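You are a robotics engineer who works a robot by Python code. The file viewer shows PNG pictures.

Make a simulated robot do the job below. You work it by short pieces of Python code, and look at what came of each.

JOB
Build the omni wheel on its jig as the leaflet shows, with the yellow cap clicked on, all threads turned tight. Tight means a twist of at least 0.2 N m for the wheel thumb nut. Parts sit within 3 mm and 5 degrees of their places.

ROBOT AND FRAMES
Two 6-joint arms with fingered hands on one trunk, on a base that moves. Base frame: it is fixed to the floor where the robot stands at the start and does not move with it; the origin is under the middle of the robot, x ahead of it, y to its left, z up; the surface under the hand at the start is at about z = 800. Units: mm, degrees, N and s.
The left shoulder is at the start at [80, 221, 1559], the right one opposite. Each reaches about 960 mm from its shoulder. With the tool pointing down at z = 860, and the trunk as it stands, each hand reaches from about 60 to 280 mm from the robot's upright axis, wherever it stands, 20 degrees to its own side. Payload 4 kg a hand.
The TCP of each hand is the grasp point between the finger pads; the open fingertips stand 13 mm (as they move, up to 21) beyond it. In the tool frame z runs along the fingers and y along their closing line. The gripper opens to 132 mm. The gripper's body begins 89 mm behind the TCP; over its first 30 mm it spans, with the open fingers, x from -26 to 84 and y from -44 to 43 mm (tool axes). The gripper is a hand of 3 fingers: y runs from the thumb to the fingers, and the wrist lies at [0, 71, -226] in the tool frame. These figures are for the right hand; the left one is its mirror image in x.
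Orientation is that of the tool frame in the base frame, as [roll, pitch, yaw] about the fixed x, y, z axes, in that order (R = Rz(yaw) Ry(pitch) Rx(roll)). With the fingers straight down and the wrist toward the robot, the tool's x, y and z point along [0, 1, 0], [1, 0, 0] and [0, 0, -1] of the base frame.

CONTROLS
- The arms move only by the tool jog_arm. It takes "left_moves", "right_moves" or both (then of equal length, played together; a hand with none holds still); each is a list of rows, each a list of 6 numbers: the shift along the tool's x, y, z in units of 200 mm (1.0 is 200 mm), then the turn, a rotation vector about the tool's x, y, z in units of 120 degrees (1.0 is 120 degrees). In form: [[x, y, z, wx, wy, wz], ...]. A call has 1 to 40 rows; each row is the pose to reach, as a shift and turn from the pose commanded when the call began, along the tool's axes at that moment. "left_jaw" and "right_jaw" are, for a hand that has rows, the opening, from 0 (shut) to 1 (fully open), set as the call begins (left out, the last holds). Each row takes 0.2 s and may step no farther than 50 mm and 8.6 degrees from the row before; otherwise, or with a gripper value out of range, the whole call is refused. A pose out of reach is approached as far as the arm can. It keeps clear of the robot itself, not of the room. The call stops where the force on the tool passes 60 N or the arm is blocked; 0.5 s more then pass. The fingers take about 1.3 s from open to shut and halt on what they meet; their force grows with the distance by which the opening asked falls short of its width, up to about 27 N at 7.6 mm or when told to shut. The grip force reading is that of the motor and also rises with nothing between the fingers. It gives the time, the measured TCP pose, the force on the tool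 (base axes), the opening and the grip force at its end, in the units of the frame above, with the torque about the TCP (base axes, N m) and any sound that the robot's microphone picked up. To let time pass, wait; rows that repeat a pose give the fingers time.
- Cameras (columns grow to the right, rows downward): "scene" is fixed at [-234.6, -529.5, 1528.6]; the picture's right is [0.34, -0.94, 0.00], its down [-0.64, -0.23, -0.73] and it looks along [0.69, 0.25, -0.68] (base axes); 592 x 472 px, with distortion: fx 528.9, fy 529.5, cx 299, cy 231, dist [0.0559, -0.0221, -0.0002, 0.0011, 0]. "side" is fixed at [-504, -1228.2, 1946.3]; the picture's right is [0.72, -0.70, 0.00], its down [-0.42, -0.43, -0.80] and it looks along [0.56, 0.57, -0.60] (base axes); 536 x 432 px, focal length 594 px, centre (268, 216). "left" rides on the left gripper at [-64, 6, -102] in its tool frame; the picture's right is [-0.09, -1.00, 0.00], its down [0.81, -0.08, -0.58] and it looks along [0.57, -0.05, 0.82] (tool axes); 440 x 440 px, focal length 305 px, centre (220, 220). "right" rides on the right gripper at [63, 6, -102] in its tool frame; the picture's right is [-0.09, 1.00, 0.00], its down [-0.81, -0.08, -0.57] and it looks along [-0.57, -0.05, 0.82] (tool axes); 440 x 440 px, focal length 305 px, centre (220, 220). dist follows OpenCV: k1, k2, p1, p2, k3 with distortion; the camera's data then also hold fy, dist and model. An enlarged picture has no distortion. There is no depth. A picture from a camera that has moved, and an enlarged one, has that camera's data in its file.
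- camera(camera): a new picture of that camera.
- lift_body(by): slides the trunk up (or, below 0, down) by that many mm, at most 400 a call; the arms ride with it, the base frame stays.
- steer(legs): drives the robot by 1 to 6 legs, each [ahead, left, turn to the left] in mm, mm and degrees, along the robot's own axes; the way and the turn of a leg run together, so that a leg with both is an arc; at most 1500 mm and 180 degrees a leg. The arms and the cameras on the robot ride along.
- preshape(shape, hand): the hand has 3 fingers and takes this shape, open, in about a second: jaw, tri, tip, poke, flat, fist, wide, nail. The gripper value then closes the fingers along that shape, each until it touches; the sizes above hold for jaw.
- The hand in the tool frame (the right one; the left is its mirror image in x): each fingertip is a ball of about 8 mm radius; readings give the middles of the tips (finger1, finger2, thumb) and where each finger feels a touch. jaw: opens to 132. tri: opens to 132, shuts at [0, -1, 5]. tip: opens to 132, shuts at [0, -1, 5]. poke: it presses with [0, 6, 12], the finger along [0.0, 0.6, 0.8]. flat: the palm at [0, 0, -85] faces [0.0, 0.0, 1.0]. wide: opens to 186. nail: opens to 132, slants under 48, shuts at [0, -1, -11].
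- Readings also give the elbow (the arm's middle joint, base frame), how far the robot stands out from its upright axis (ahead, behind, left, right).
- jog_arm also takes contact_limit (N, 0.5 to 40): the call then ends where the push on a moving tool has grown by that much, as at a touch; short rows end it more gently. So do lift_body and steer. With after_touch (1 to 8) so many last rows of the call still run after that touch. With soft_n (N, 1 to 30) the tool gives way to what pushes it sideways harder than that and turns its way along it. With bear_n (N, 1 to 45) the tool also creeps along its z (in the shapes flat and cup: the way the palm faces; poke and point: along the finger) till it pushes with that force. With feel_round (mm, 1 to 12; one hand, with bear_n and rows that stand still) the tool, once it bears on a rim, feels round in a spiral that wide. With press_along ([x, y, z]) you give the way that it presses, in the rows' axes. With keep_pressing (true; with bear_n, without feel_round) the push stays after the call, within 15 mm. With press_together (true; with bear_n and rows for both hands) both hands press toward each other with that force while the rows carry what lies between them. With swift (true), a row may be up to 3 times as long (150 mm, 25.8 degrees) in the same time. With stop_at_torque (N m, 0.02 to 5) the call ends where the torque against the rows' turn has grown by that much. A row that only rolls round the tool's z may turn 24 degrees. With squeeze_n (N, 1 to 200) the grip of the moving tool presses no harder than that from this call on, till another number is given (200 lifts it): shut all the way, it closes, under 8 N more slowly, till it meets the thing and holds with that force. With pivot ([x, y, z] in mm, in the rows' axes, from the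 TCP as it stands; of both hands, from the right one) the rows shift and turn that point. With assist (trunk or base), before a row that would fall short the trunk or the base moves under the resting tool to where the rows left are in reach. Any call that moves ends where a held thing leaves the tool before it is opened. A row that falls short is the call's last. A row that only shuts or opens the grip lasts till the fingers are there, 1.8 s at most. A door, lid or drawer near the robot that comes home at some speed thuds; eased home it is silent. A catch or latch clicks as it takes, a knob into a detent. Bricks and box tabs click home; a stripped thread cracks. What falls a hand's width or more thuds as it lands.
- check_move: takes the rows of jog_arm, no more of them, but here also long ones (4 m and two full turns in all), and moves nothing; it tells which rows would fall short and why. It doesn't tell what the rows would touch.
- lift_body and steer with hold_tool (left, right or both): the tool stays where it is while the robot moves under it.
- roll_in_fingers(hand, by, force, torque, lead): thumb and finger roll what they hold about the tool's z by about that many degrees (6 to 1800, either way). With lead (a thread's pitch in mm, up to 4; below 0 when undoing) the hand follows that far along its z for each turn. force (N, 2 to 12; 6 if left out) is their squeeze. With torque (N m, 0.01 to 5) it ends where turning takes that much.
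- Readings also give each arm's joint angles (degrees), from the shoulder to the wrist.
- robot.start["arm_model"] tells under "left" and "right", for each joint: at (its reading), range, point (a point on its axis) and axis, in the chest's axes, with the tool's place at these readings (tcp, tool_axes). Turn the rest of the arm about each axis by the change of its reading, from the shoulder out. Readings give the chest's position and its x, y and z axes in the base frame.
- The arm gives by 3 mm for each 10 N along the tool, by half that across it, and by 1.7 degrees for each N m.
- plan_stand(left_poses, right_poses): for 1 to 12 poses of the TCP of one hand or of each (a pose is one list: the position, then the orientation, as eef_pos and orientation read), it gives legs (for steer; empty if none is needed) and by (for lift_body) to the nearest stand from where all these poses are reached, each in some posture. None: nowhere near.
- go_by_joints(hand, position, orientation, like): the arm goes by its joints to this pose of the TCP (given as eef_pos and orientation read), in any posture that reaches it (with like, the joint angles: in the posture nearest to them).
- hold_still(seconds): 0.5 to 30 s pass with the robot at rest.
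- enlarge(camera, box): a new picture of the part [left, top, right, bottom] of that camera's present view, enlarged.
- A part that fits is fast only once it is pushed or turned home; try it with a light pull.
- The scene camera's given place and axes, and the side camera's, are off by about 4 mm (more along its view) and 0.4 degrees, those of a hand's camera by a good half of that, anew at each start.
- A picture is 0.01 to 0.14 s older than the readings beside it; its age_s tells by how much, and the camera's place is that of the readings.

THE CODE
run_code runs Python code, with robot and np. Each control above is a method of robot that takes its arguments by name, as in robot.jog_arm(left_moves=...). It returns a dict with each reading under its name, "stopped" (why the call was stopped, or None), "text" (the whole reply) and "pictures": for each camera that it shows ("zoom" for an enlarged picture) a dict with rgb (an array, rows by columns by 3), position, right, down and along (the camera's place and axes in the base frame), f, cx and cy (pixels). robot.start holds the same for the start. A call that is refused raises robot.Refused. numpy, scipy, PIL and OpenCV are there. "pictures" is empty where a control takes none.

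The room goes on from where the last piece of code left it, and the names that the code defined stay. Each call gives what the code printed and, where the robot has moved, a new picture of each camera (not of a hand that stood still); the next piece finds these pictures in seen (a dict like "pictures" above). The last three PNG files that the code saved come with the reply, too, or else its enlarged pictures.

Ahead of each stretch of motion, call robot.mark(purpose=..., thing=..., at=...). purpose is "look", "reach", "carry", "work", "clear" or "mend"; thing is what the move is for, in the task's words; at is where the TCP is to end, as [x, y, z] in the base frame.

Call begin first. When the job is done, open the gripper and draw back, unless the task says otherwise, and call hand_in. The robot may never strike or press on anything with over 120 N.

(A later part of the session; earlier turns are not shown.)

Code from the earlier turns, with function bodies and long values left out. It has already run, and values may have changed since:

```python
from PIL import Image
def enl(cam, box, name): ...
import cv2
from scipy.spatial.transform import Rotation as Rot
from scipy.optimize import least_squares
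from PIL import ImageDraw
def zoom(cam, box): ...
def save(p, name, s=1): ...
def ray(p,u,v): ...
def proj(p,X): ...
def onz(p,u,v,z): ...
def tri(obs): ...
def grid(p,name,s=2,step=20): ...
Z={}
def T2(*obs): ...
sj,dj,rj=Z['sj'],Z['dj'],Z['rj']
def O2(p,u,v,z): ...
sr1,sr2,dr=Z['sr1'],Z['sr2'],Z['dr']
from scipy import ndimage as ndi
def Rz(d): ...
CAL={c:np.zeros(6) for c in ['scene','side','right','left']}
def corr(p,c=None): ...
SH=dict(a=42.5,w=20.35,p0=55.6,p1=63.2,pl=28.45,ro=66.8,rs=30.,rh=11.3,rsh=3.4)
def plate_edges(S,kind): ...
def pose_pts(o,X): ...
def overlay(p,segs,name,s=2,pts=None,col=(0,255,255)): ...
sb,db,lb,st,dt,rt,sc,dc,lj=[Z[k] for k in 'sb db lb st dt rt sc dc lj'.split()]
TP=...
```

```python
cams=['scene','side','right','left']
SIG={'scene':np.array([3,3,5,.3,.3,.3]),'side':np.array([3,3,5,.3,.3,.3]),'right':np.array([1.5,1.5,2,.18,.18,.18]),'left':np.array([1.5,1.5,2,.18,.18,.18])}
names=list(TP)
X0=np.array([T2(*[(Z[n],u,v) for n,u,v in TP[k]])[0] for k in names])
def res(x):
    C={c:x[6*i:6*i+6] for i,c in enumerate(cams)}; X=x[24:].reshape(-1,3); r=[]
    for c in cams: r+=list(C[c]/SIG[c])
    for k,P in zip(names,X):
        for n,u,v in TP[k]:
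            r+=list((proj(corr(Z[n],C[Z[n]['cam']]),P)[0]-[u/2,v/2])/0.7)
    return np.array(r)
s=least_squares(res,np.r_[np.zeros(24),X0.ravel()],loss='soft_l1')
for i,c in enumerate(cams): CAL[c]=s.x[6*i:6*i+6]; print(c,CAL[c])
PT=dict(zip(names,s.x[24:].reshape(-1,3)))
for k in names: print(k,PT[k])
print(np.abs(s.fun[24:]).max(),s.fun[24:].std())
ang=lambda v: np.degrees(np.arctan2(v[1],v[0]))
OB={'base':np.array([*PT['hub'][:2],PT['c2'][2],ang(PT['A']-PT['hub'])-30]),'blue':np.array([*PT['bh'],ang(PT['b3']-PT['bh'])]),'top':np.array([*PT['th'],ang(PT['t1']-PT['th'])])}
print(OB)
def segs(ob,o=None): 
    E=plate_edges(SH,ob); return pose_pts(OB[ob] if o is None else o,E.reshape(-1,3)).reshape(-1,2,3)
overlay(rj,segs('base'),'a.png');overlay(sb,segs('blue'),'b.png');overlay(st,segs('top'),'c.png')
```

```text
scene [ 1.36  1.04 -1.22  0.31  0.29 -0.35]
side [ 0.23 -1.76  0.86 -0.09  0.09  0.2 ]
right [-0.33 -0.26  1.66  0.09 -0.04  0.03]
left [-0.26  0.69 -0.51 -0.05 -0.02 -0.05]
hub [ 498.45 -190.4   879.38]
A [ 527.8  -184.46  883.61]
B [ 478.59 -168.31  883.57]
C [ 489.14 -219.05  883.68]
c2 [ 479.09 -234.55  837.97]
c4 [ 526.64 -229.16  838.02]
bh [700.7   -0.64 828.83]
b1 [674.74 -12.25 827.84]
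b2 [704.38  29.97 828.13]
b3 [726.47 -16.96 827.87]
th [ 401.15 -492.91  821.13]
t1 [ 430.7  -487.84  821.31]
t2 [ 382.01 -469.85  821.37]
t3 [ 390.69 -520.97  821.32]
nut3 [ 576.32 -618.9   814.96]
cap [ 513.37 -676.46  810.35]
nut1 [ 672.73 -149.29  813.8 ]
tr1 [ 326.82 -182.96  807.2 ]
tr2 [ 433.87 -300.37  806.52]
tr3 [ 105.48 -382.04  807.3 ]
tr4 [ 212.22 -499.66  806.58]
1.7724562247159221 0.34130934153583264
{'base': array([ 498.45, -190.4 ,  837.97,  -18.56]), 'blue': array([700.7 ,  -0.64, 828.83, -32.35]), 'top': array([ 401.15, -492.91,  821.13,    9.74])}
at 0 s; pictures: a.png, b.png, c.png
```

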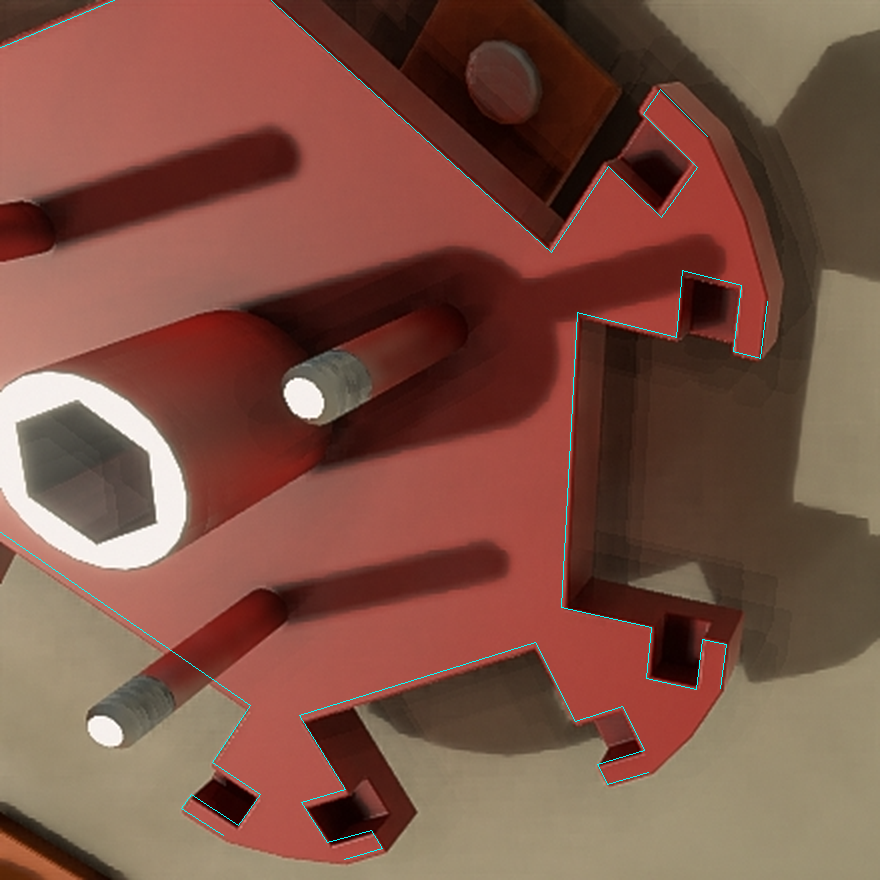

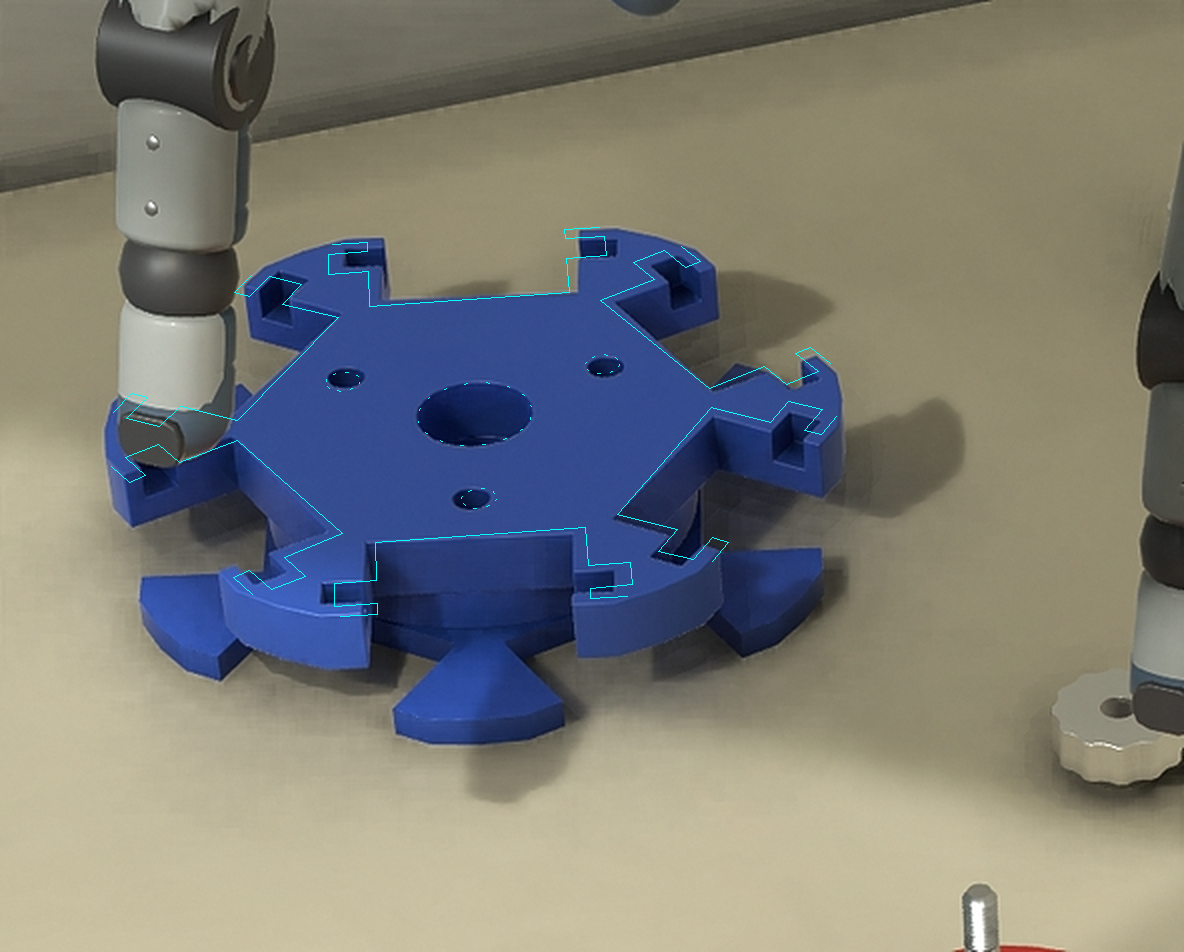

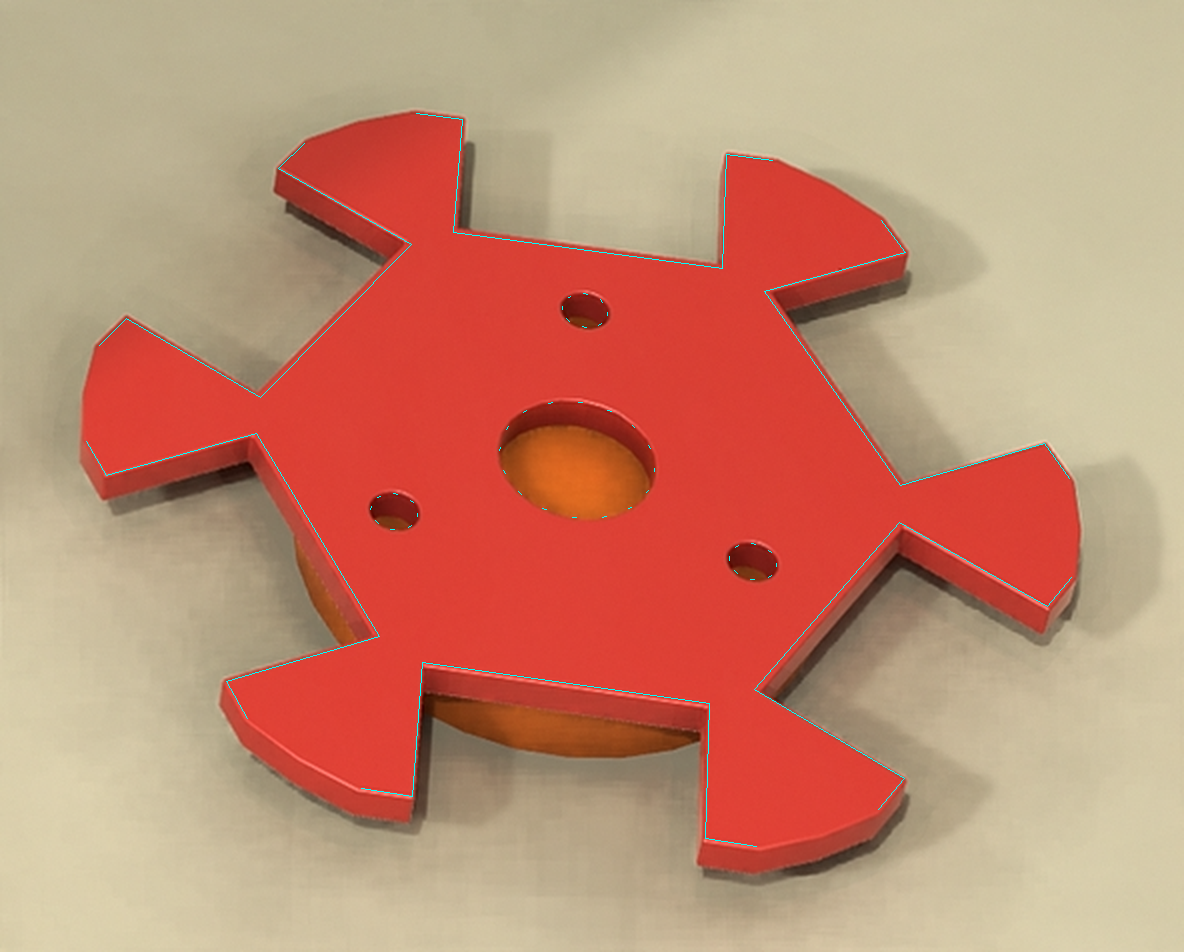

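```python
def samples(E,step=2.0,trim=0.8):
    # returns edge index and fraction
    idx=[];fr=[]
    for i,(a,b) in enumerate(E):
        L=np.linalg.norm(b-a)
        if L<1: idx.append(i);fr.append(.5);continue
        n=max(1,int((L-2*trim)/step))
        for t in (np.arange(n)+.5)/n: idx.append(i);fr.append((trim+t*(L-2*trim))/L)
    return np.array(idx),np.array(fr)
def find_edges(p,P,D,rng,minc=4.,sig=0.8):
    # P world points, D world tangents; returns mask, uv found, normals
    q=corr(p); u=proj(q,P); t=proj(q,P+D*0.2)-u; t/=np.linalg.norm(t,axis=1)[:,None]+1e-9; n=np.stack([-t[:,1],t[:,0]],1)
    im=p['rgb'].astype(float); H,W=im.shape[:2]
    s=np.arange(-rng-2,rng+2.01,0.25)
    prof=0
    for k in (-1,0,1):
        xy=u[:,None,:]+n[:,None,:]*s[None,:,None]+k*t[:,None,:]-0.5
        prof=prof+np.stack([ndi.map_coordinates(im[...,c],[xy[...,1],xy[...,0]],order=1,mode='nearest') for c in range(3)],-1)/3
    g=np.linalg.norm(ndi.gaussian_filter1d(prof,sig*4,axis=1,order=1)*4,axis=-1)
    ok=np.zeros(len(P),bool); off=np.zeros(len(P))
    for i in range(len(P)):
        if not (3<u[i,0]<W-3 and 3<u[i,1]<H-3): continue
        gi=g[i]; pk=[j for j in range(8,len(s)-8) if gi[j]>=gi[j-1] and gi[j]>gi[j+1] and gi[j]>minc]
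        if not pk: continue
        j=max(pk,key=lambda j: gi[j]**0.5*np.exp(-0.5*(s[j]/(rng*0.7))**2))
        den=gi[j-1]-2*gi[j]+gi[j+1]; off[i]=s[j]+(0.125*(gi[j-1]-gi[j+1])/den if den<0 else 0); ok[i]=True
    return ok,u+n*off[:,None],n
def scale(p,X):
    q=corr(p); return q['f']/((np.array(X)-q['position'])@q['along'])
VIEWS=[('sj','base'),('dj','base'),('rj','base'),('lj','base'),('rp1','base'),('rp2','base'),('sb','blue'),('db','blue'),('lb','blue'),('st','top'),('dt','top'),('rt','top')]
shk=list(SH); IDX={ob:samples(plate_edges(SH,ob)) for ob in ('base','blue','top')}
def model_pts(S,ob,o):
    E=plate_edges(S,ob); i,f=IDX[ob]; P=E[i,0]+(E[i,1]-E[i,0])*f[:,None]; D=E[i,1]-E[i,0]; D/=np.linalg.norm(D,axis=1)[:,None]
    return pose_pts(o,P), pose_pts(o,D)-np.array(o[:3])
OB['blue'][3]=-34.7; SH['a']=43.0
def bundle(rng_mm):
    global SH
    M=[]
    for n,ob in VIEWS:
        P,D=model_pts(SH,ob,OB[ob]); sc_=scale(Z[n],OB[ob][:3])
        ok,uv,nn=find_edges(Z[n],P,D,max(1.5,rng_mm*sc_)); M.append((n,ob,ok,uv[ok],nn[ok],sc_))
    obs=list(OB)
    def unpack(x):
        C={c:x[6*i:6*i+6] for i,c in enumerate(cams)}; j=24
        O={ob:x[j+4*i:j+4*i+4] for i,ob in enumerate(obs)}; j+=4*len(obs)
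        S=dict(zip(shk,x[j:j+len(shk)])); j+=len(shk)
        return C,O,S,x[j:].reshape(-1,3)
    def res(x):
        C,O,S,X=unpack(x); r=[]
        for c in cams: r.append(C[c]/SIG[c])
        Q={n:corr(Z[n],C[Z[n]['cam']]) for n in Z}
        for k,P in zip(names,X):
            for n,u,v in TP[k]: r.append((proj(Q[n],P)[0]-[u/2,v/2])/0.7)
        MP={ob:model_pts(S,ob,O[ob])[0] for ob in obs}
        for n,ob,ok,uv,nn,sc_ in M:
            e=((proj(Q[n],MP[ob][ok])-uv)*nn).sum(1)/sc_/0.2
            e=np.sign(e)*np.sqrt(np.log1p(e*e))
            r.append(e*0.4)
        return np.concatenate(r)
    x0=np.concatenate([CAL[c] for c in cams]+[OB[o] for o in obs]+[[SH[k] for k in shk]]+[PT[k] for k in names])
    s=least_squares(res,x0,max_nfev=15,x_scale='jac')
    C,O,S,X=unpack(s.x); CAL.update(C); OB.update(O); SH=S; PT.update(dict(zip(names,X)))
    return s
for r_ in (1.2,0.7,0.5): s=bundle(r_)
print(CAL);print(OB);print({k:round(v,2) for k,v in SH.items()})
for k in names: print(k,PT[k])
overlay(rj,segs('base'),'a.png');overlay(sb,segs('blue'),'b.png');overlay(sj,segs('base'),'c.png')
```

```text
{'scene': array([-0.24,  0.69, -1.36,  0.24,  0.34, -0.33]), 'side': array([ 2.15, -1.79,  0.82, -0.12,  0.01,  0.23]), 'right': array([ 0.57, -1.14,  1.29,  0.23, -0.07,  0.11]), 'left': array([ 1.03,  0.39, -1.65, -0.13,  0.1 ,  0.07])}
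{'base': array([ 498.47, -189.6 ,  836.37,  -18.22]), 'blue': array([700.29,  -0.  , 827.51, -35.16]), 'top': array([ 401.17, -492.32,  819.45,    9.58])}
{'a': np.float64(43.44), 'w': np.float64(20.06), 'p0': np.float64(56.46), 'p1': np.float64(63.59), 'pl': np.float64(28.06), 'ro': np.float64(67.44), 'rs': np.float64(30.0), 'rh': np.float64(11.47), 'rsh': np.float64(3.59)}
hub [ 498.68 -189.3   877.73]
A [ 528.16 -183.36  881.87]
B [ 478.7  -167.32  882.07]
C [ 489.32 -218.09  882.1 ]
c2 [ 479.35 -233.48  836.29]
c4 [ 527.07 -228.16  836.14]
bh [699.24  -0.88 828.41]
b1 [673.14 -12.57 827.57]
b2 [702.97  29.81 827.67]
b3 [725.24 -16.94 827.25]
th [ 401.27 -492.25  819.4 ]
t1 [ 430.86 -487.2   819.58]
t2 [ 382.17 -469.16  819.62]
t3 [ 390.79 -520.34  819.57]
nut3 [ 576.07 -618.6   813.66]
cap [ 513.15 -676.21  809.03]
nut1 [ 671.99 -148.92  812.84]
tr1 [ 326.98 -181.7   805.37]
tr2 [ 433.93 -299.49  804.87]
tr3 [ 105.55 -380.8   805.01]
tr4 [ 212.28 -498.89  804.65]
at 0 s; pictures: a.png, b.png, c.png
```

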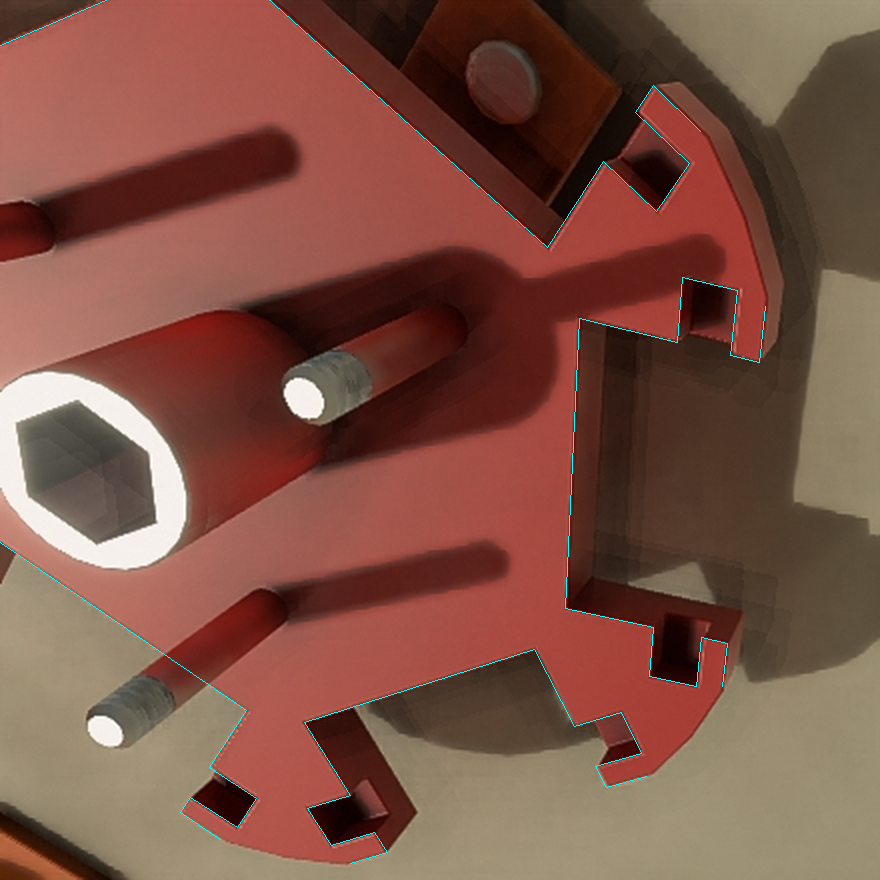

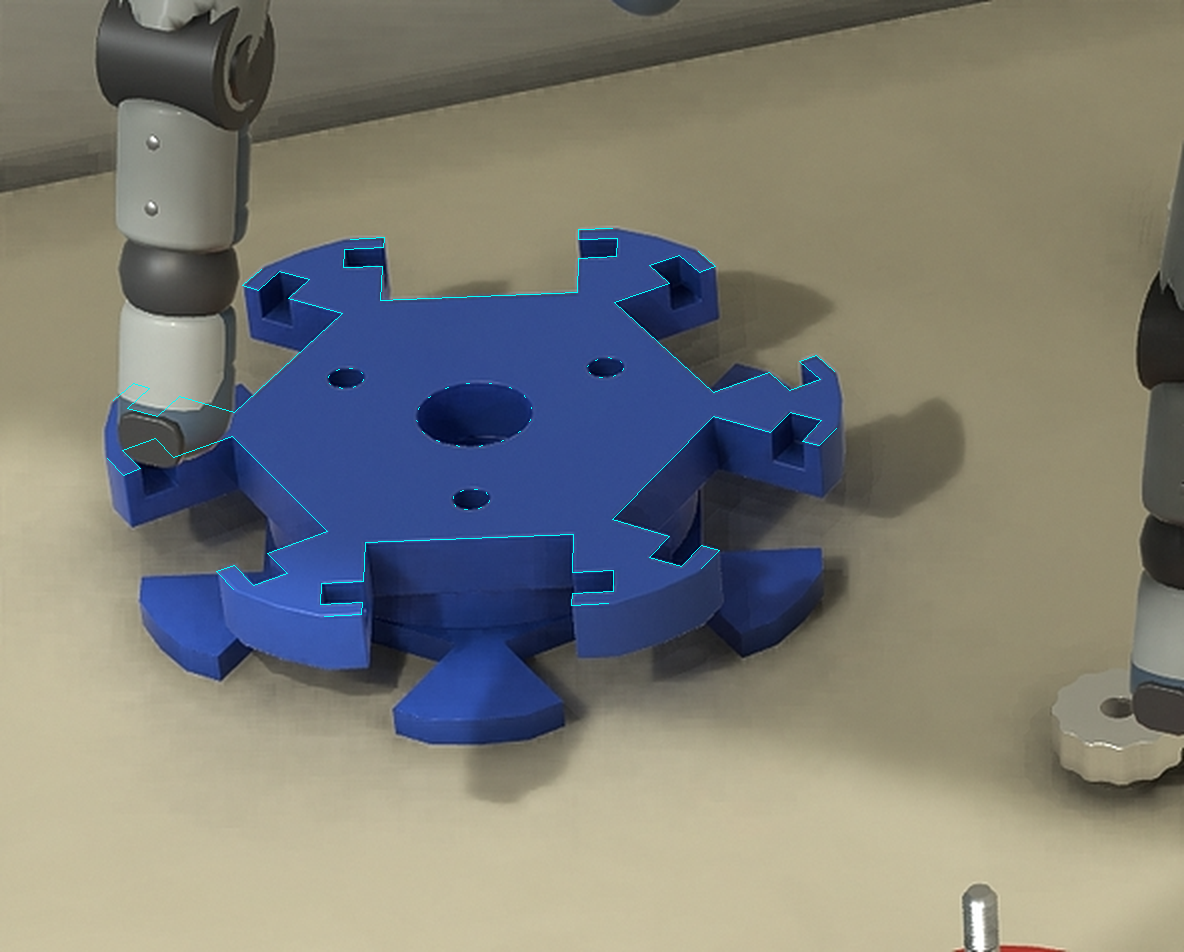

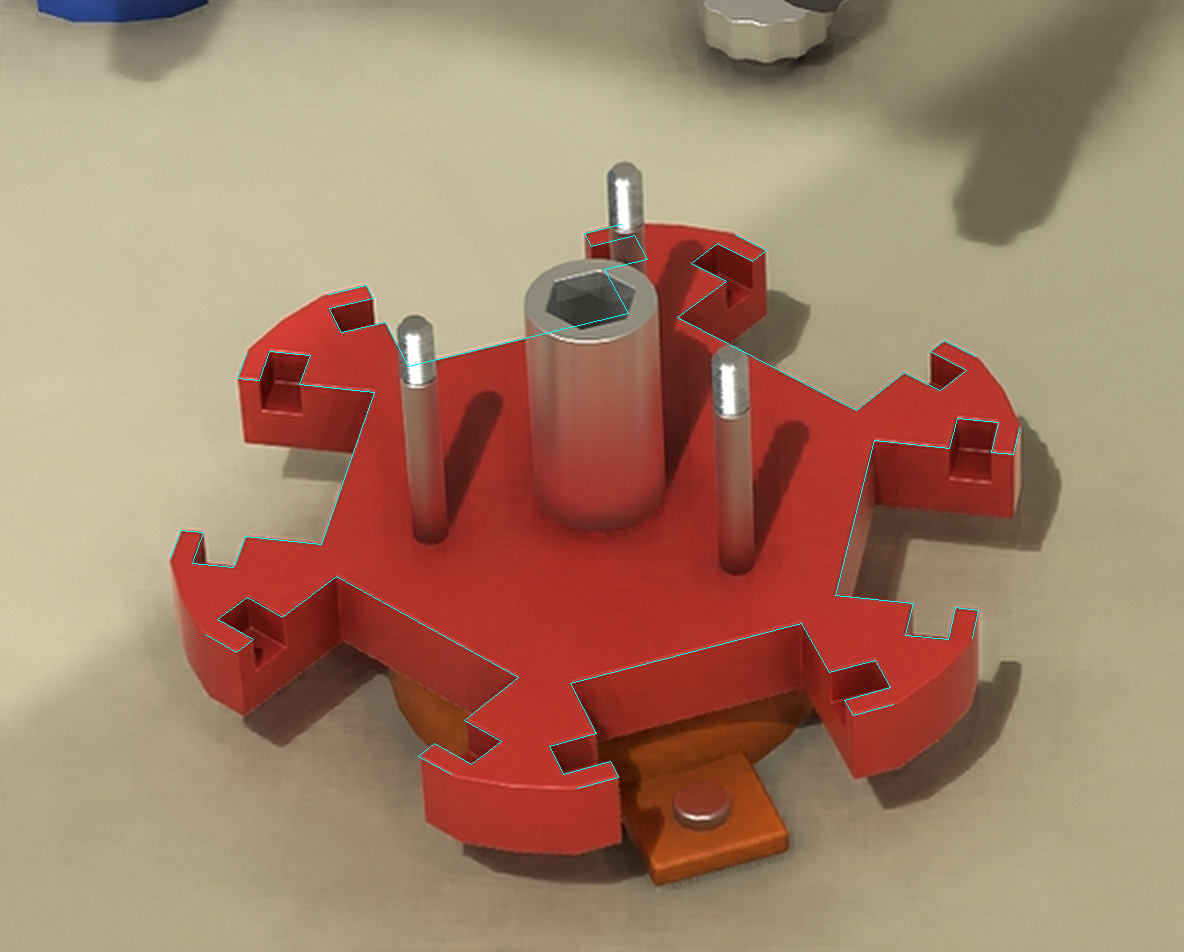

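```python
RS=dict(R=15.,Re=12.3,L=18.5,rp=2.9,Lp=27.)
def frame_x(ax):
    ax=ax/np.linalg.norm(ax); b=np.cross([0,0,1.],ax); b/=np.linalg.norm(b); return np.stack([ax,b,np.cross(ax,b)],1)
def rpose(o): # x,y,z,yaw,pitch
    ax=np.array([np.cos(np.radians(o[3]))*np.cos(np.radians(o[4])),np.sin(np.radians(o[3]))*np.cos(np.radians(o[4])),np.sin(np.radians(o[4]))]) if len(o)>4 else np.array([np.cos(np.radians(o[3])),np.sin(np.radians(o[3])),0])
    return np.array(o[:3]),frame_x(ax)
def r_contour(S,c,R,campos,pins=True):
    # list of (type, s, phi)
    C=R.T@(campos-c); rho=np.hypot(C[1],C[2]); ph0=np.arctan2(C[2],C[1]); out=[]
    for s in np.linspace(-.9,.9,13):
        x=s*S['L']; r=S['R']-(S['R']-S['Re'])*s*s; dr_=-2*(S['R']-S['Re'])*s/S['L']
        k=(r+dr_*(C[0]-x))/rho
        if abs(k)<1:
            for sg in (1,-1): out.append((0,s,ph0+sg*np.arccos(k)))
    for e in (1,-1):
        facing=e*C[0]>S['L']
        dr_=-2*(S['R']-S['Re'])*e/S['L']; k=(S['Re']+dr_*(C[0]-e*S['L']))/rho
        lim=np.arccos(np.clip(k,-1,1))
        for d in np.radians(np.arange(-170,171,14)):
            if (facing and abs(d)>lim+.1 and abs(abs(d)-np.pi)>0.6) or (not facing and abs(d)<lim-.1 and abs(d)>0.35): out.append((1,e,ph0+d))
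        if pins:
            for s in (0.35,0.55,0.75,0.9):
                x=S['L']+s*(S['Lp']-S['L'])
                if facing or (x-S['L'])>(S['Re']-0)*abs(C[0]-e*x)/rho+0.5:
                    for sg in (1,-1): out.append((2,e*s,ph0+sg*np.arccos(S['rp']/rho)))
            if facing or (S['Lp']-S['L'])>(S['Re']-S['rp'])*abs(C[0]-e*S['Lp'])/rho+1:
                for d in np.radians([-45,-15,15,45]): out.append((3,e,ph0+d+(np.pi if e*C[0]>S['Lp'] else 0)))
    return np.array(out)
def r_pts(S,c,R,K):
    t,s,ph=K.T
    x=np.where(t<2,s*S['L'],np.where(t==2,np.sign(s)*(S['L']+abs(s)*(S['Lp']-S['L'])),s*S['Lp']))
    r=np.where(t<2,S['R']-(S['R']-S['Re'])*s*s,S['rp'])
    P=np.stack([x,r*np.cos(ph),r*np.sin(ph)],1)
    dr_=np.where(t==0,-2*(S['R']-S['Re'])*s/S['L'],0)
    D=np.where(((t==0)|(t==2))[:,None],np.stack([np.ones_like(x),dr_*np.cos(ph),dr_*np.sin(ph)],1),np.stack([0*x,-np.sin(ph),np.cos(ph)],1))
    return P@R.T+c, D@R.T
def TC(*obs): return tri([(corr(p),u/2,v/2) for p,u,v in obs])[0]
b0=(TC((sr1,183,355),(dr,361,92))+TC((sr1,488,270),(dr,542,98)))/2; b5=(TC((sr2,226,642),(dr,251,681))+TC((sr2,549,528),(dr,454,688)))/2
g0=(TC((sr1,632,224),(dr,626,103))+TC((sr1,924,143),(dr,808,108)))/2; g5=(TC((sr2,696,470),(dr,549,694))+TC((sr2,1003,364),(dr,752,702)))/2
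ROL=[np.array([*(b0+(b5-b0)*i/5),-48.]) for i in range(6)]+[np.array([*(g0+(g5-g0)*i/5),-48.]) for i in range(6)]
def fit_tray(rng_mm):
    global RS
    M=[]
    for p in (sr1,sr2,dr):
        q=corr(p)
        for i,o in enumerate(ROL):
            c,R=rpose(o); K=r_contour(RS,c,R,q['position']); P,D=r_pts(RS,c,R,K); sc_=scale(p,c)
            ok,uv,nn=find_edges(p,P,D,max(1.5,rng_mm*sc_))
            if ok.sum()>5: M.append((q,i,K[ok],uv[ok],nn[ok],sc_))
    ks=list(RS)
    def res(x):
        S=dict(zip(ks,x[:5])); O=x[5:].reshape(12,4); r=[]
        for q,i,K,uv,nn,sc_ in M:
            e=((proj(q,r_pts(S,*rpose(O[i]),K)[0])-uv)*nn).sum(1)/sc_/0.25
            r.append(np.sign(e)*np.sqrt(np.log1p(e*e)))
        return np.concatenate(r)
    s=least_squares(res,np.r_[[RS[k] for k in ks],np.ravel(ROL)],max_nfev=15)
    RS=dict(zip(ks,s.x[:5])); ROL[:]=list(s.x[5:].reshape(12,4))
for r_ in (1.5,1.0,0.6): fit_tray(r_)
print(RS); print(np.array(ROL)); print(np.linalg.norm(np.diff(np.array(ROL)[:,:2],axis=0),axis=1))
def rsegs(p,c,R):
    P,D=r_pts(RS,c,R,r_contour(RS,c,R,corr(p)['position'])); return list(zip(P-D*.6,P+D*.6))
overlay(sr1,sum([rsegs(sr1,*rpose(o)) for o in ROL],[]),'a.png'); overlay(dr,sum([rsegs(dr,*rpose(o)) for o in ROL],[]),'b.png'); overlay(lb,segs('blue'),'c.png')
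```

```text
{'R': np.float64(14.834326491789003), 'Re': np.float64(12.399704213397372), 'L': np.float64(18.63503834160988), 'rp': np.float64(2.7525609532033077), 'Lp': np.float64(26.900411553968056)}
[[ 332.43 -230.16  821.19  -48.07]
 [ 296.8  -262.17  821.1   -48.14]
 [ 261.15 -294.18  821.04  -48.09]
 [ 225.37 -326.33  821.26  -48.05]
 [ 189.72 -358.33  821.04  -48.08]
 [ 153.85 -390.5   821.29  -48.25]
 [ 386.18 -289.44  820.83  -48.27]
 [ 350.58 -321.46  820.62  -48.26]
 [ 314.79 -353.53  820.73  -48.2 ]
 [ 278.9  -385.77  820.89  -48.77]
 [ 243.3  -417.68  820.68  -48.36]
 [ 207.48 -449.86  820.96  -48.28]]
[ 47.9   47.91  48.1   47.91  48.18 253.36  47.88  48.06  48.24  47.82  48.15]
at 0 s; pictures: a.png, b.png, c.png
```

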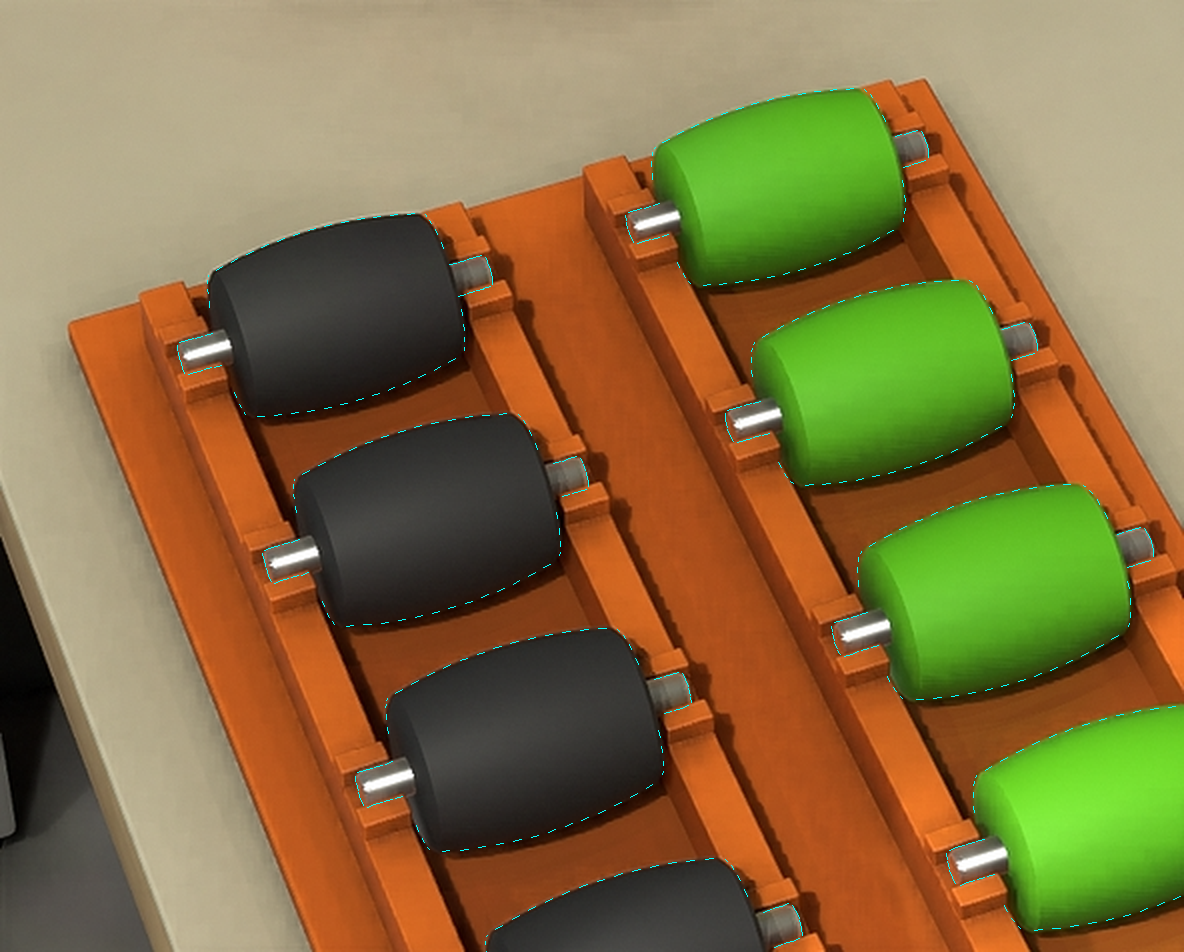

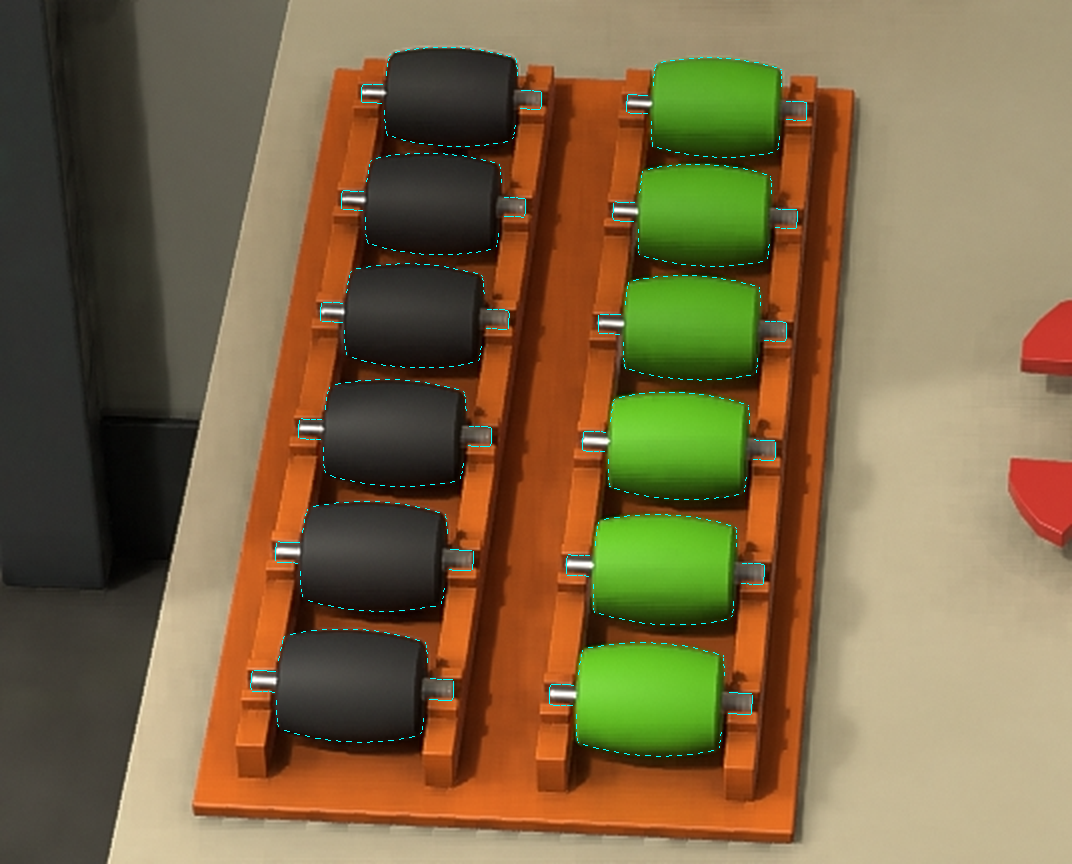

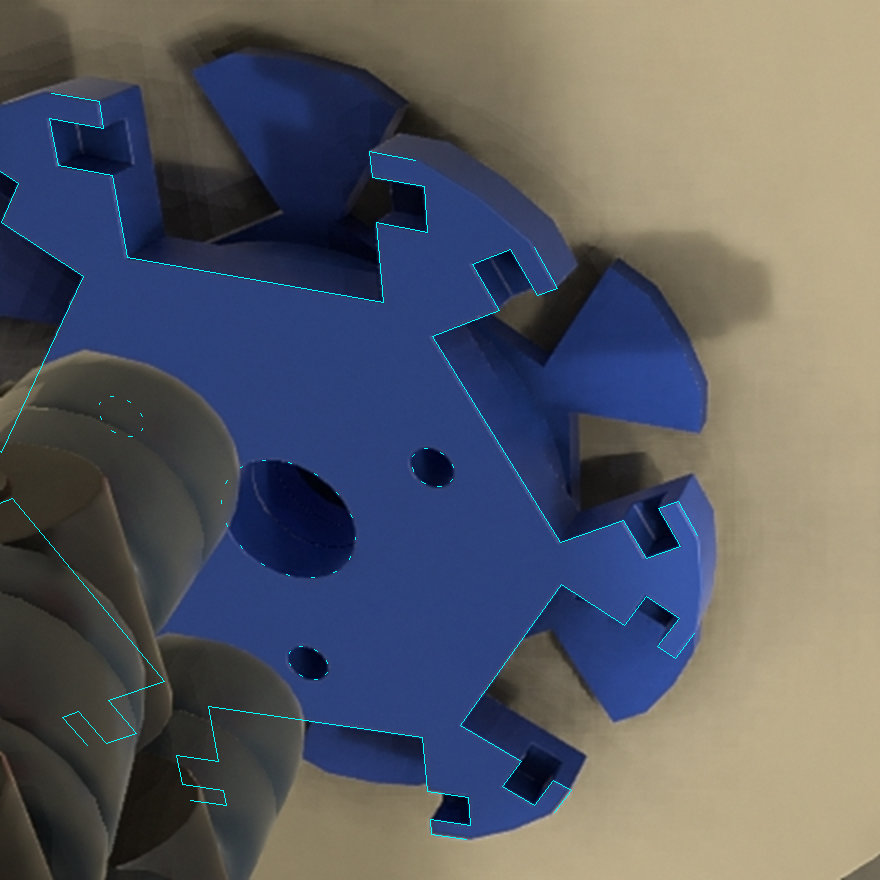

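```python
S0=robot.start
AM=S0['arm_model']; CH=np.array(S0['chest position']); CA=np.array(S0['chest axes']).T
JI=[0,1,3,4,5,6]
KM={}
for h in ('left','right'):
    m=AM[h]; ax=np.array(m['axis'])[JI]@CA.T; ax/=np.linalg.norm(ax,axis=1)[:,None]
    u,_,vt=np.linalg.svd(CA@np.array(m['tool_axes']).T)
    KM[h]=dict(at=np.array(m['at'])[JI],ax=ax,pt=np.array(m['point'])[JI]@CA.T+CH,tcp=CA@np.array(m['tcp'])+CH,R=u@vt,rng=np.array(m['range'])[JI])
    print(h,KM[h]['tcp'],KM[h]['pt'])
def rodr(a,t):
    K=np.array([[0,-a[2],a[1]],[a[2],0,-a[0]],[-a[1],a[0],0]]); return np.eye(3)+np.sin(t)*K+(1-np.cos(t))*K@K
def fk(h,q,dz=0,full=False):
    m=KM[h]; R=np.eye(3); t=np.zeros(3); A=[];Pn=[]
    for i in range(6):
        A.append(R@m['ax'][i]); Pn.append(R@m['pt'][i]+t+[0,0,dz])
        Ri=rodr(m['ax'][i],np.radians(q[i]-m['at'][i])); t=t+R@(m['pt'][i]-Ri@m['pt'][i]); R=R@Ri
    p=R@m['tcp']+t+[0,0,dz]
    return (p,R@m['R'],np.array(A),np.array(Pn)) if full else (p,R@m['R'])
def ik(h,p,R,q0,dz=0,it=40):
    q=np.array(q0,float)
    for _ in range(it):
        pp,RR,A,Pn=fk(h,q,dz,True)
        e=np.r_[(p-pp)/200,Rot.from_matrix(R@RR.T).as_rotvec()]
        if np.linalg.norm(e)<1e-4: break
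        J=np.vstack([np.cross(A,pp-Pn).T/200,A.T])
        d=np.linalg.solve(J.T@J+1e-4*np.eye(6),J.T@e); d*=min(1,0.3/np.abs(d).max())
        q+=np.degrees(d); q[2]=max(q[2],0.5)
    return q,np.linalg.norm(e)*200
def margin(h,q):
    r=KM[h]['rng']; return np.minimum(q-r[:,0],r[:,1]-q)
def Rtool(head,tilt=0):
    # y heads to 'head'; tilt>0: hand leans toward the fingers' side (thumb tip higher)
    e=np.array([np.cos(np.radians(head)),np.sin(np.radians(head)),0]); t=np.radians(tilt)
    z=-np.array([0,0,1.])*np.cos(t)-e*np.sin(t); y=e*np.cos(t)-np.array([0,0,1.])*np.sin(t)
    return np.stack([np.cross(y,z),y,z],1)
print(Rtool(0))
q0=KM['right']['at']
def er(t): return np.array([np.cos(np.radians(t)),np.sin(np.radians(t)),0])
JC=OB['base'][:3].copy(); TH0=OB['base'][3]
for dz in (-100,-150,-200):
  print('dz',dz)
  for sgn in (1,-1):
    q=q0.copy()
    for hd in range(0,361,30):
        q,e=ik('right',np.array([332,-230,835.]),Rtool(sgn*hd),q,dz)
        if hd%60==0: print(sgn*hd,q.round(0),round(e,1),margin('right',q).min().round(0))
```

```text
left [551.71 -69.95 989.42] [[  79.56  220.92 1663.42]
 [  79.6   220.9  1559.82]
 [ 331.34   85.9  1314.02]
 [ 420.25   38.24 1256.97]
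 [ 621.8   -69.93 1215.28]
 [ 577.01  -69.88 1161.54]]
right [ 596.46 -220.81  946.05] [[  79.56 -220.68 1663.46]
 [  79.6  -220.7  1559.86]
 [ 343.86 -220.69 1291.13]
 [ 440.94 -220.74 1227.89]
 [ 666.65 -220.69 1171.8 ]
 [ 621.76 -220.75 1118.06]]
[[ 0.  1. -0.]
 [ 1.  0. -0.]
 [ 0.  0. -1.]]
dz -100
0 [   2.   -9.  101.   -1. -132.   -2.] 0.0 -17.0
60 [ -10.  -14.  106.  -33. -116.  -58.] 0.0 -1.0
120 [ -13.  -24.  114.  -39.  -79. -102.] 0.0 33.0
180 [   3.  -30.  117.    3.  -47. -184.] 0.0 -12.0
240 [  18.  -23.  113.   39.  -82. -261.] 0.0 -89.0
300 [  14.  -13.  105.   32. -118. -305.] 0.0 -133.0
360 [   2.   -9.  101.   -1. -132. -362.] 0.0 -190.0
0 [   2.   -9.  101.   -1. -132.   -2.] 0.0 -17.0
-60 [  14.  -13.  105.   32. -118.   55.] 0.0 -3.0
-120 [ 18. -23. 113.  39. -82.  99.] 0.0 33.0
-180 [  3. -30. 117.   3. -47. 176.] 0.0 -4.0
-240 [-13. -24. 114. -39. -79. 258.] 0.0 -86.0
-300 [ -10.  -14.  106.  -33. -116.  302.] 0.0 -130.0
-360 [   2.   -9.  101.   -1. -132.  358.] 0.0 -186.0
dz -150
0 [   2.   -9.  110.   -2. -141.   -3.] 0.0 -26.0
60 [ -10.  -14.  114.  -36. -123.  -64.] 0.0 -8.0
120 [ -13.  -24.  122.  -38.  -85. -108.] 0.0 25.0
180 [   3.  -31.  126.    2.  -55. -184.] 0.0 -12.0
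240 [  18.  -24.  122.   39.  -88. -256.] 0.0 -84.0
300 [  14.  -13.  113.   35. -125. -300.] 0.0 -128.0
360 [   2.   -9.  110.   -2. -141. -363.] 0.0 -191.0
0 [   2.   -9.  110.   -2. -141.   -3.] 0.0 -26.0
-60 [  14.  -13.  113.   35. -125.   60.] 0.0 -10.0
-120 [ 18. -24. 122.  39. -88. 104.] 0.0 25.0
-180 [  3. -31. 126.   2. -55. 176.] 0.0 -4.0
-240 [-13. -24. 122. -38. -85. 252.] 0.0 -80.0
-300 [ -10.  -14.  114.  -36. -123.  296.] 0.0 -124.0
-360 [   2.   -9.  110.   -2. -141.  357.] 0.0 -185.0
dz -200
0 [   2.   -8.  117.   -2. -149.   -3.] 0.0 -34.0
60 [ -10.  -12.  121.  -40. -130.  -70.] 0.0 -15.0
120 [ -13.  -24.  130.  -38.  -92. -113.] 0.0 17.0
180 [   3.  -31.  134.    2.  -63. -183.] 0.0 -11.0
240 [  18.  -23.  129.   39.  -95. -250.] 0.0 -78.0
300 [  14.  -12.  121.   39. -132. -293.] 0.0 -121.0
360 [   2.   -8.  117.   -2. -149. -363.] 0.0 -191.0
0 [   2.   -8.  117.   -2. -149.   -3.] 0.0 -34.0
-60 [  14.  -12.  121.   39. -132.   67.] 0.0 -17.0
-120 [ 18. -23. 129.  39. -95. 110.] 0.0 18.0
-180 [  3. -31. 134.   2. -63. 177.] 0.0 -5.0
-240 [-13. -24. 130. -38. -92. 247.] 0.0 -75.0
-300 [ -10.  -12.  121.  -40. -130.  290.] 0.0 -118.0
-360 [   2.   -8.  117.   -2. -149.  357.] 0.0 -185.0
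at 0 s; pictures: none, as the robot has not moved
```

```python
def solve(h,p,head,tilt,dz,off=(0,0)):
    p=np.array(p,float)-[off[0],off[1],0]
    q=np.array([0,10,70,0,-100,0.]) if h=='right' else np.array([-40,10,70,0,-100,0.])
    sh=KM[h]['pt'][1]; h0=ang(p-sh)
    for f in np.linspace(0,1,10):
        q,e=ik(h,p,Rtool(h0+(head-h0)*f,-30+(tilt+30)*f),q,dz)
    return q,e
TZ=11.0
def show(tag,h,c,head,tilt,dzs,off=(0,0)):
    s=tag.ljust(12)
    for dz in dzs:
        p=c-Rtool(head,tilt)[:,2]*TZ
        q,e=solve(h,p,head,tilt,dz,off); s+=' | '+' '.join('%4d'%v for v in q)+' e%3d m%3d'%(e,margin(h,q).min())
    print(s)
dzs=(-40,-80,-120)
for i in (0,2,6,8): show('pick%d'%i,'right',ROL[i][:3],-138,-15,dzs)
for i in (3,5,9,11): show('pick%d'%i,'right',ROL[i][:3],42,-15,dzs)
for th,hd in [(42,-138),(102,-78),(162,-18),(222,42),(282,102),(-18,162)]:
    show('bl %d'%th,'right',JC+60*er(th)+[0,0,-3.5],hd,-40,dzs)
for th,hd in [(12,-168),(72,-108),(132,-48),(192,12),(252,72),(312,132)]:
    show('gr %d'%th,'right',JC+60*er(th)+[0,0,24],hd,-30,dzs)
lf=[TC((robot.start['pictures']['scene']|{'cam':'scene'},2*u,2*v),(robot.start['pictures']['side']|{'cam':'side'},2*a,2*b)) for u,v,a,b in [(382,25,393,119),(497,112,406,193),(400,247,340,265),(318,142,339,181)]]
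print('leaflet',np.array(lf))
print('nut2',onz(corr(db),975/2,303/2,812.8))
```

```text
pick0        |    3  -18  100   19  -65  129 e  0 m 42 |    3  -20  108   18  -71  131 e  0 m 38 |    3  -20  115   17  -77  133 e  0 m 31
pick2        |   23  -26  106   24  -70  107 e  0 m 39 |   23  -28  114   23  -76  110 e  0 m 32 |   23  -29  121   22  -81  112 e  0 m 25
pick6        |   13   -9   93   21  -70  119 e  0 m 44 |   13  -10  100   21  -76  121 e  0 m 38 |   13  -10  107   20  -82  124 e  0 m 32
pick8        |   30  -15   98   24  -76  102 e  0 m 38 |   30  -17  106   24  -82  105 e  0 m 32 |   30  -17  113   23  -88  107 e  0 m 26
pick3        |   33  -28  107  -24  -85  -72 e  0 m 29 |   33  -30  115  -24  -91  -74 e  0 m 23 |   33  -31  122  -24  -97  -77 e  0 m 17
pick5        |   64  -28  107  -25  -72 -100 e  0 m 37 |   64  -29  114  -24  -78 -102 e  0 m 32 |   64  -30  122  -24  -84 -105 e  0 m 24
pick9        |   38  -17   99  -24  -87  -77 e  0 m 27 |   38  -18  107  -24  -93  -80 e  0 m 21 |   38  -18  114  -24  -99  -83 e  0 m 15
pick11       |   59  -16   99  -25  -78  -97 e  0 m 36 |   59  -18  107  -24  -84  -99 e  0 m 30 |   59  -18  114  -24  -90 -102 e  0 m 24
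bl 42        |  -14   41   18    0  -60  152 e  0 m 16 |  -14   32   43    0  -75  152 e  0 m 19 |  -14   29   54    0  -84  152 e  0 m 19
bl 102       |  -25    9   70    0  -80  103 e  0 m 34 |  -25    7   79    0  -87  103 e  0 m 27 |  -25    7   86    0  -94  103 e  0 m 20
bl 162       |  -16  -13   95    0  -81   34 e  0 m 33 |  -16  -14  103    0  -88   34 e  0 m 26 |  -16  -15  110    0  -94   34 e  0 m 20
bl 222       |   13   -9   91    0  -82  -55 e  0 m 32 |   13  -10   99    0  -88  -55 e  0 m 26 |   13  -10  106    0  -95  -55 e  0 m 19
bl 282       |   15   16   60    0  -77 -117 e  0 m 37 |   15   14   70    0  -85 -117 e  0 m 29 |   15   13   78    0  -92 -117 e  0 m 22
bl -18       |    1   41   19    0  -61 -163 e 13 m  8 |    1   37   34    0  -71 -163 e  0 m  8 |    1   33   48    0  -81 -163 e  0 m  8
gr 12        |   -5   27   50    1  -68  173 e  0 m -1 |   -5   25   60    1  -76  173 e  0 m -1 |   -5   24   68    1  -83  173 e  0 m -1
gr 72        |  -17   15   68    8  -79  124 e  0 m 35 |  -17   15   76    8  -86  125 e  0 m 28 |  -17   14   83    8  -92  126 e  0 m 22
gr 132       |  -19   -2   92    9  -93   67 e  0 m 21 |  -19   -3   99    9  -99   68 e  0 m 15 |  -19   -2  105    9 -106   69 e  0 m  8
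gr 192       |   -1  -11  100   -1  -98  -10 e  0 m 16 |   -1  -11  107   -1 -105  -11 e  0 m  9 |   -1  -11  113   -1 -112  -11 e  0 m  2
gr 252       |   11    1   86   -9  -89  -83 e  0 m 25 |   11    1   94   -9  -96  -84 e  0 m 18 |   11    1  100  -10 -102  -86 e  0 m 12
gr 312       |    6   20   62   -6  -75 -137 e  0 m 34 |    6   19   71   -6  -82 -137 e  0 m 32 |    6   18   78   -6  -89 -138 e  0 m 25
leaflet [[ 944.59 -307.7  1064.91]
 [ 626.83 -579.77 1072.25]
 [ 521.3  -470.62  817.  ]
 [ 838.3  -197.98  812.21]]
nut2 [ 850.13 -102.53  812.8 ]
at 0 s; pictures: none, as the robot has not moved
```

```python
def undist(p,u,v):
    K=np.array([[p['f'],0,p['cx']],[0,p['fy'],p['cy']],[0,0,1]]); x=cv2.undistortPoints(np.array([[[u,v]]],float),K,np.array(p['dist']),P=K); return x[0,0]
SC=corr(S0['pictures']['scene']|{'cam':'scene'}); SD=corr(S0['pictures']['side']|{'cam':'side'})
e42=er(41.9); n42=er(-48.1)
for nm,u,v,z in [('table far-left',153,131,801),('table near',270,452,801),('door floor',130,343,0),('door floor2',0,378,0),('skirt',200,331,0),('leg',207,333,0),('base tip',135,424,250),('base tip2',218,470,250)]:
    X=onz(SC,*undist(SC,u,v),z); print(nm,X,'along',X@e42,'across',X@n42)
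zz=zoom('side',[0,200,260,432]); save(zz,'a.png',2)
zz=zoom('side',[0,0,360,260]); save(zz,'b.png',2)
zz=zoom('right',[0,170,130,300]); save(zz,'c.png',2)
print(robot.hold_still.__doc__)
```

```text
table far-left [735.96 207.74 801.  ] along 686.5210148224621 across 336.878424176936
table near [  71.15 -382.4   801.  ] along -202.4197504422091 across 332.1396775242322
door floor [597.05 376.22   0.  ] along 695.6444493530078 across 118.70103423054401
door floor2 [341.78 690.5    0.  ] along 715.524069155315 across -285.6944494567237
skirt [723.63 174.29  -0.  ] along 655.0017002340383 across 353.53750172963635
leg [724.33 147.19   0.  ] along 637.4212806526565 across 374.17366783960017
base tip [254.48  77.91 250.  ] along 241.44453734353075 across 111.96098308862256
base tip2 [ 221.97 -170.85  250.  ] along 51.11595969602996 across 275.4042922418006
None
at 0 s; pictures: a.png, b.png, c.png
```

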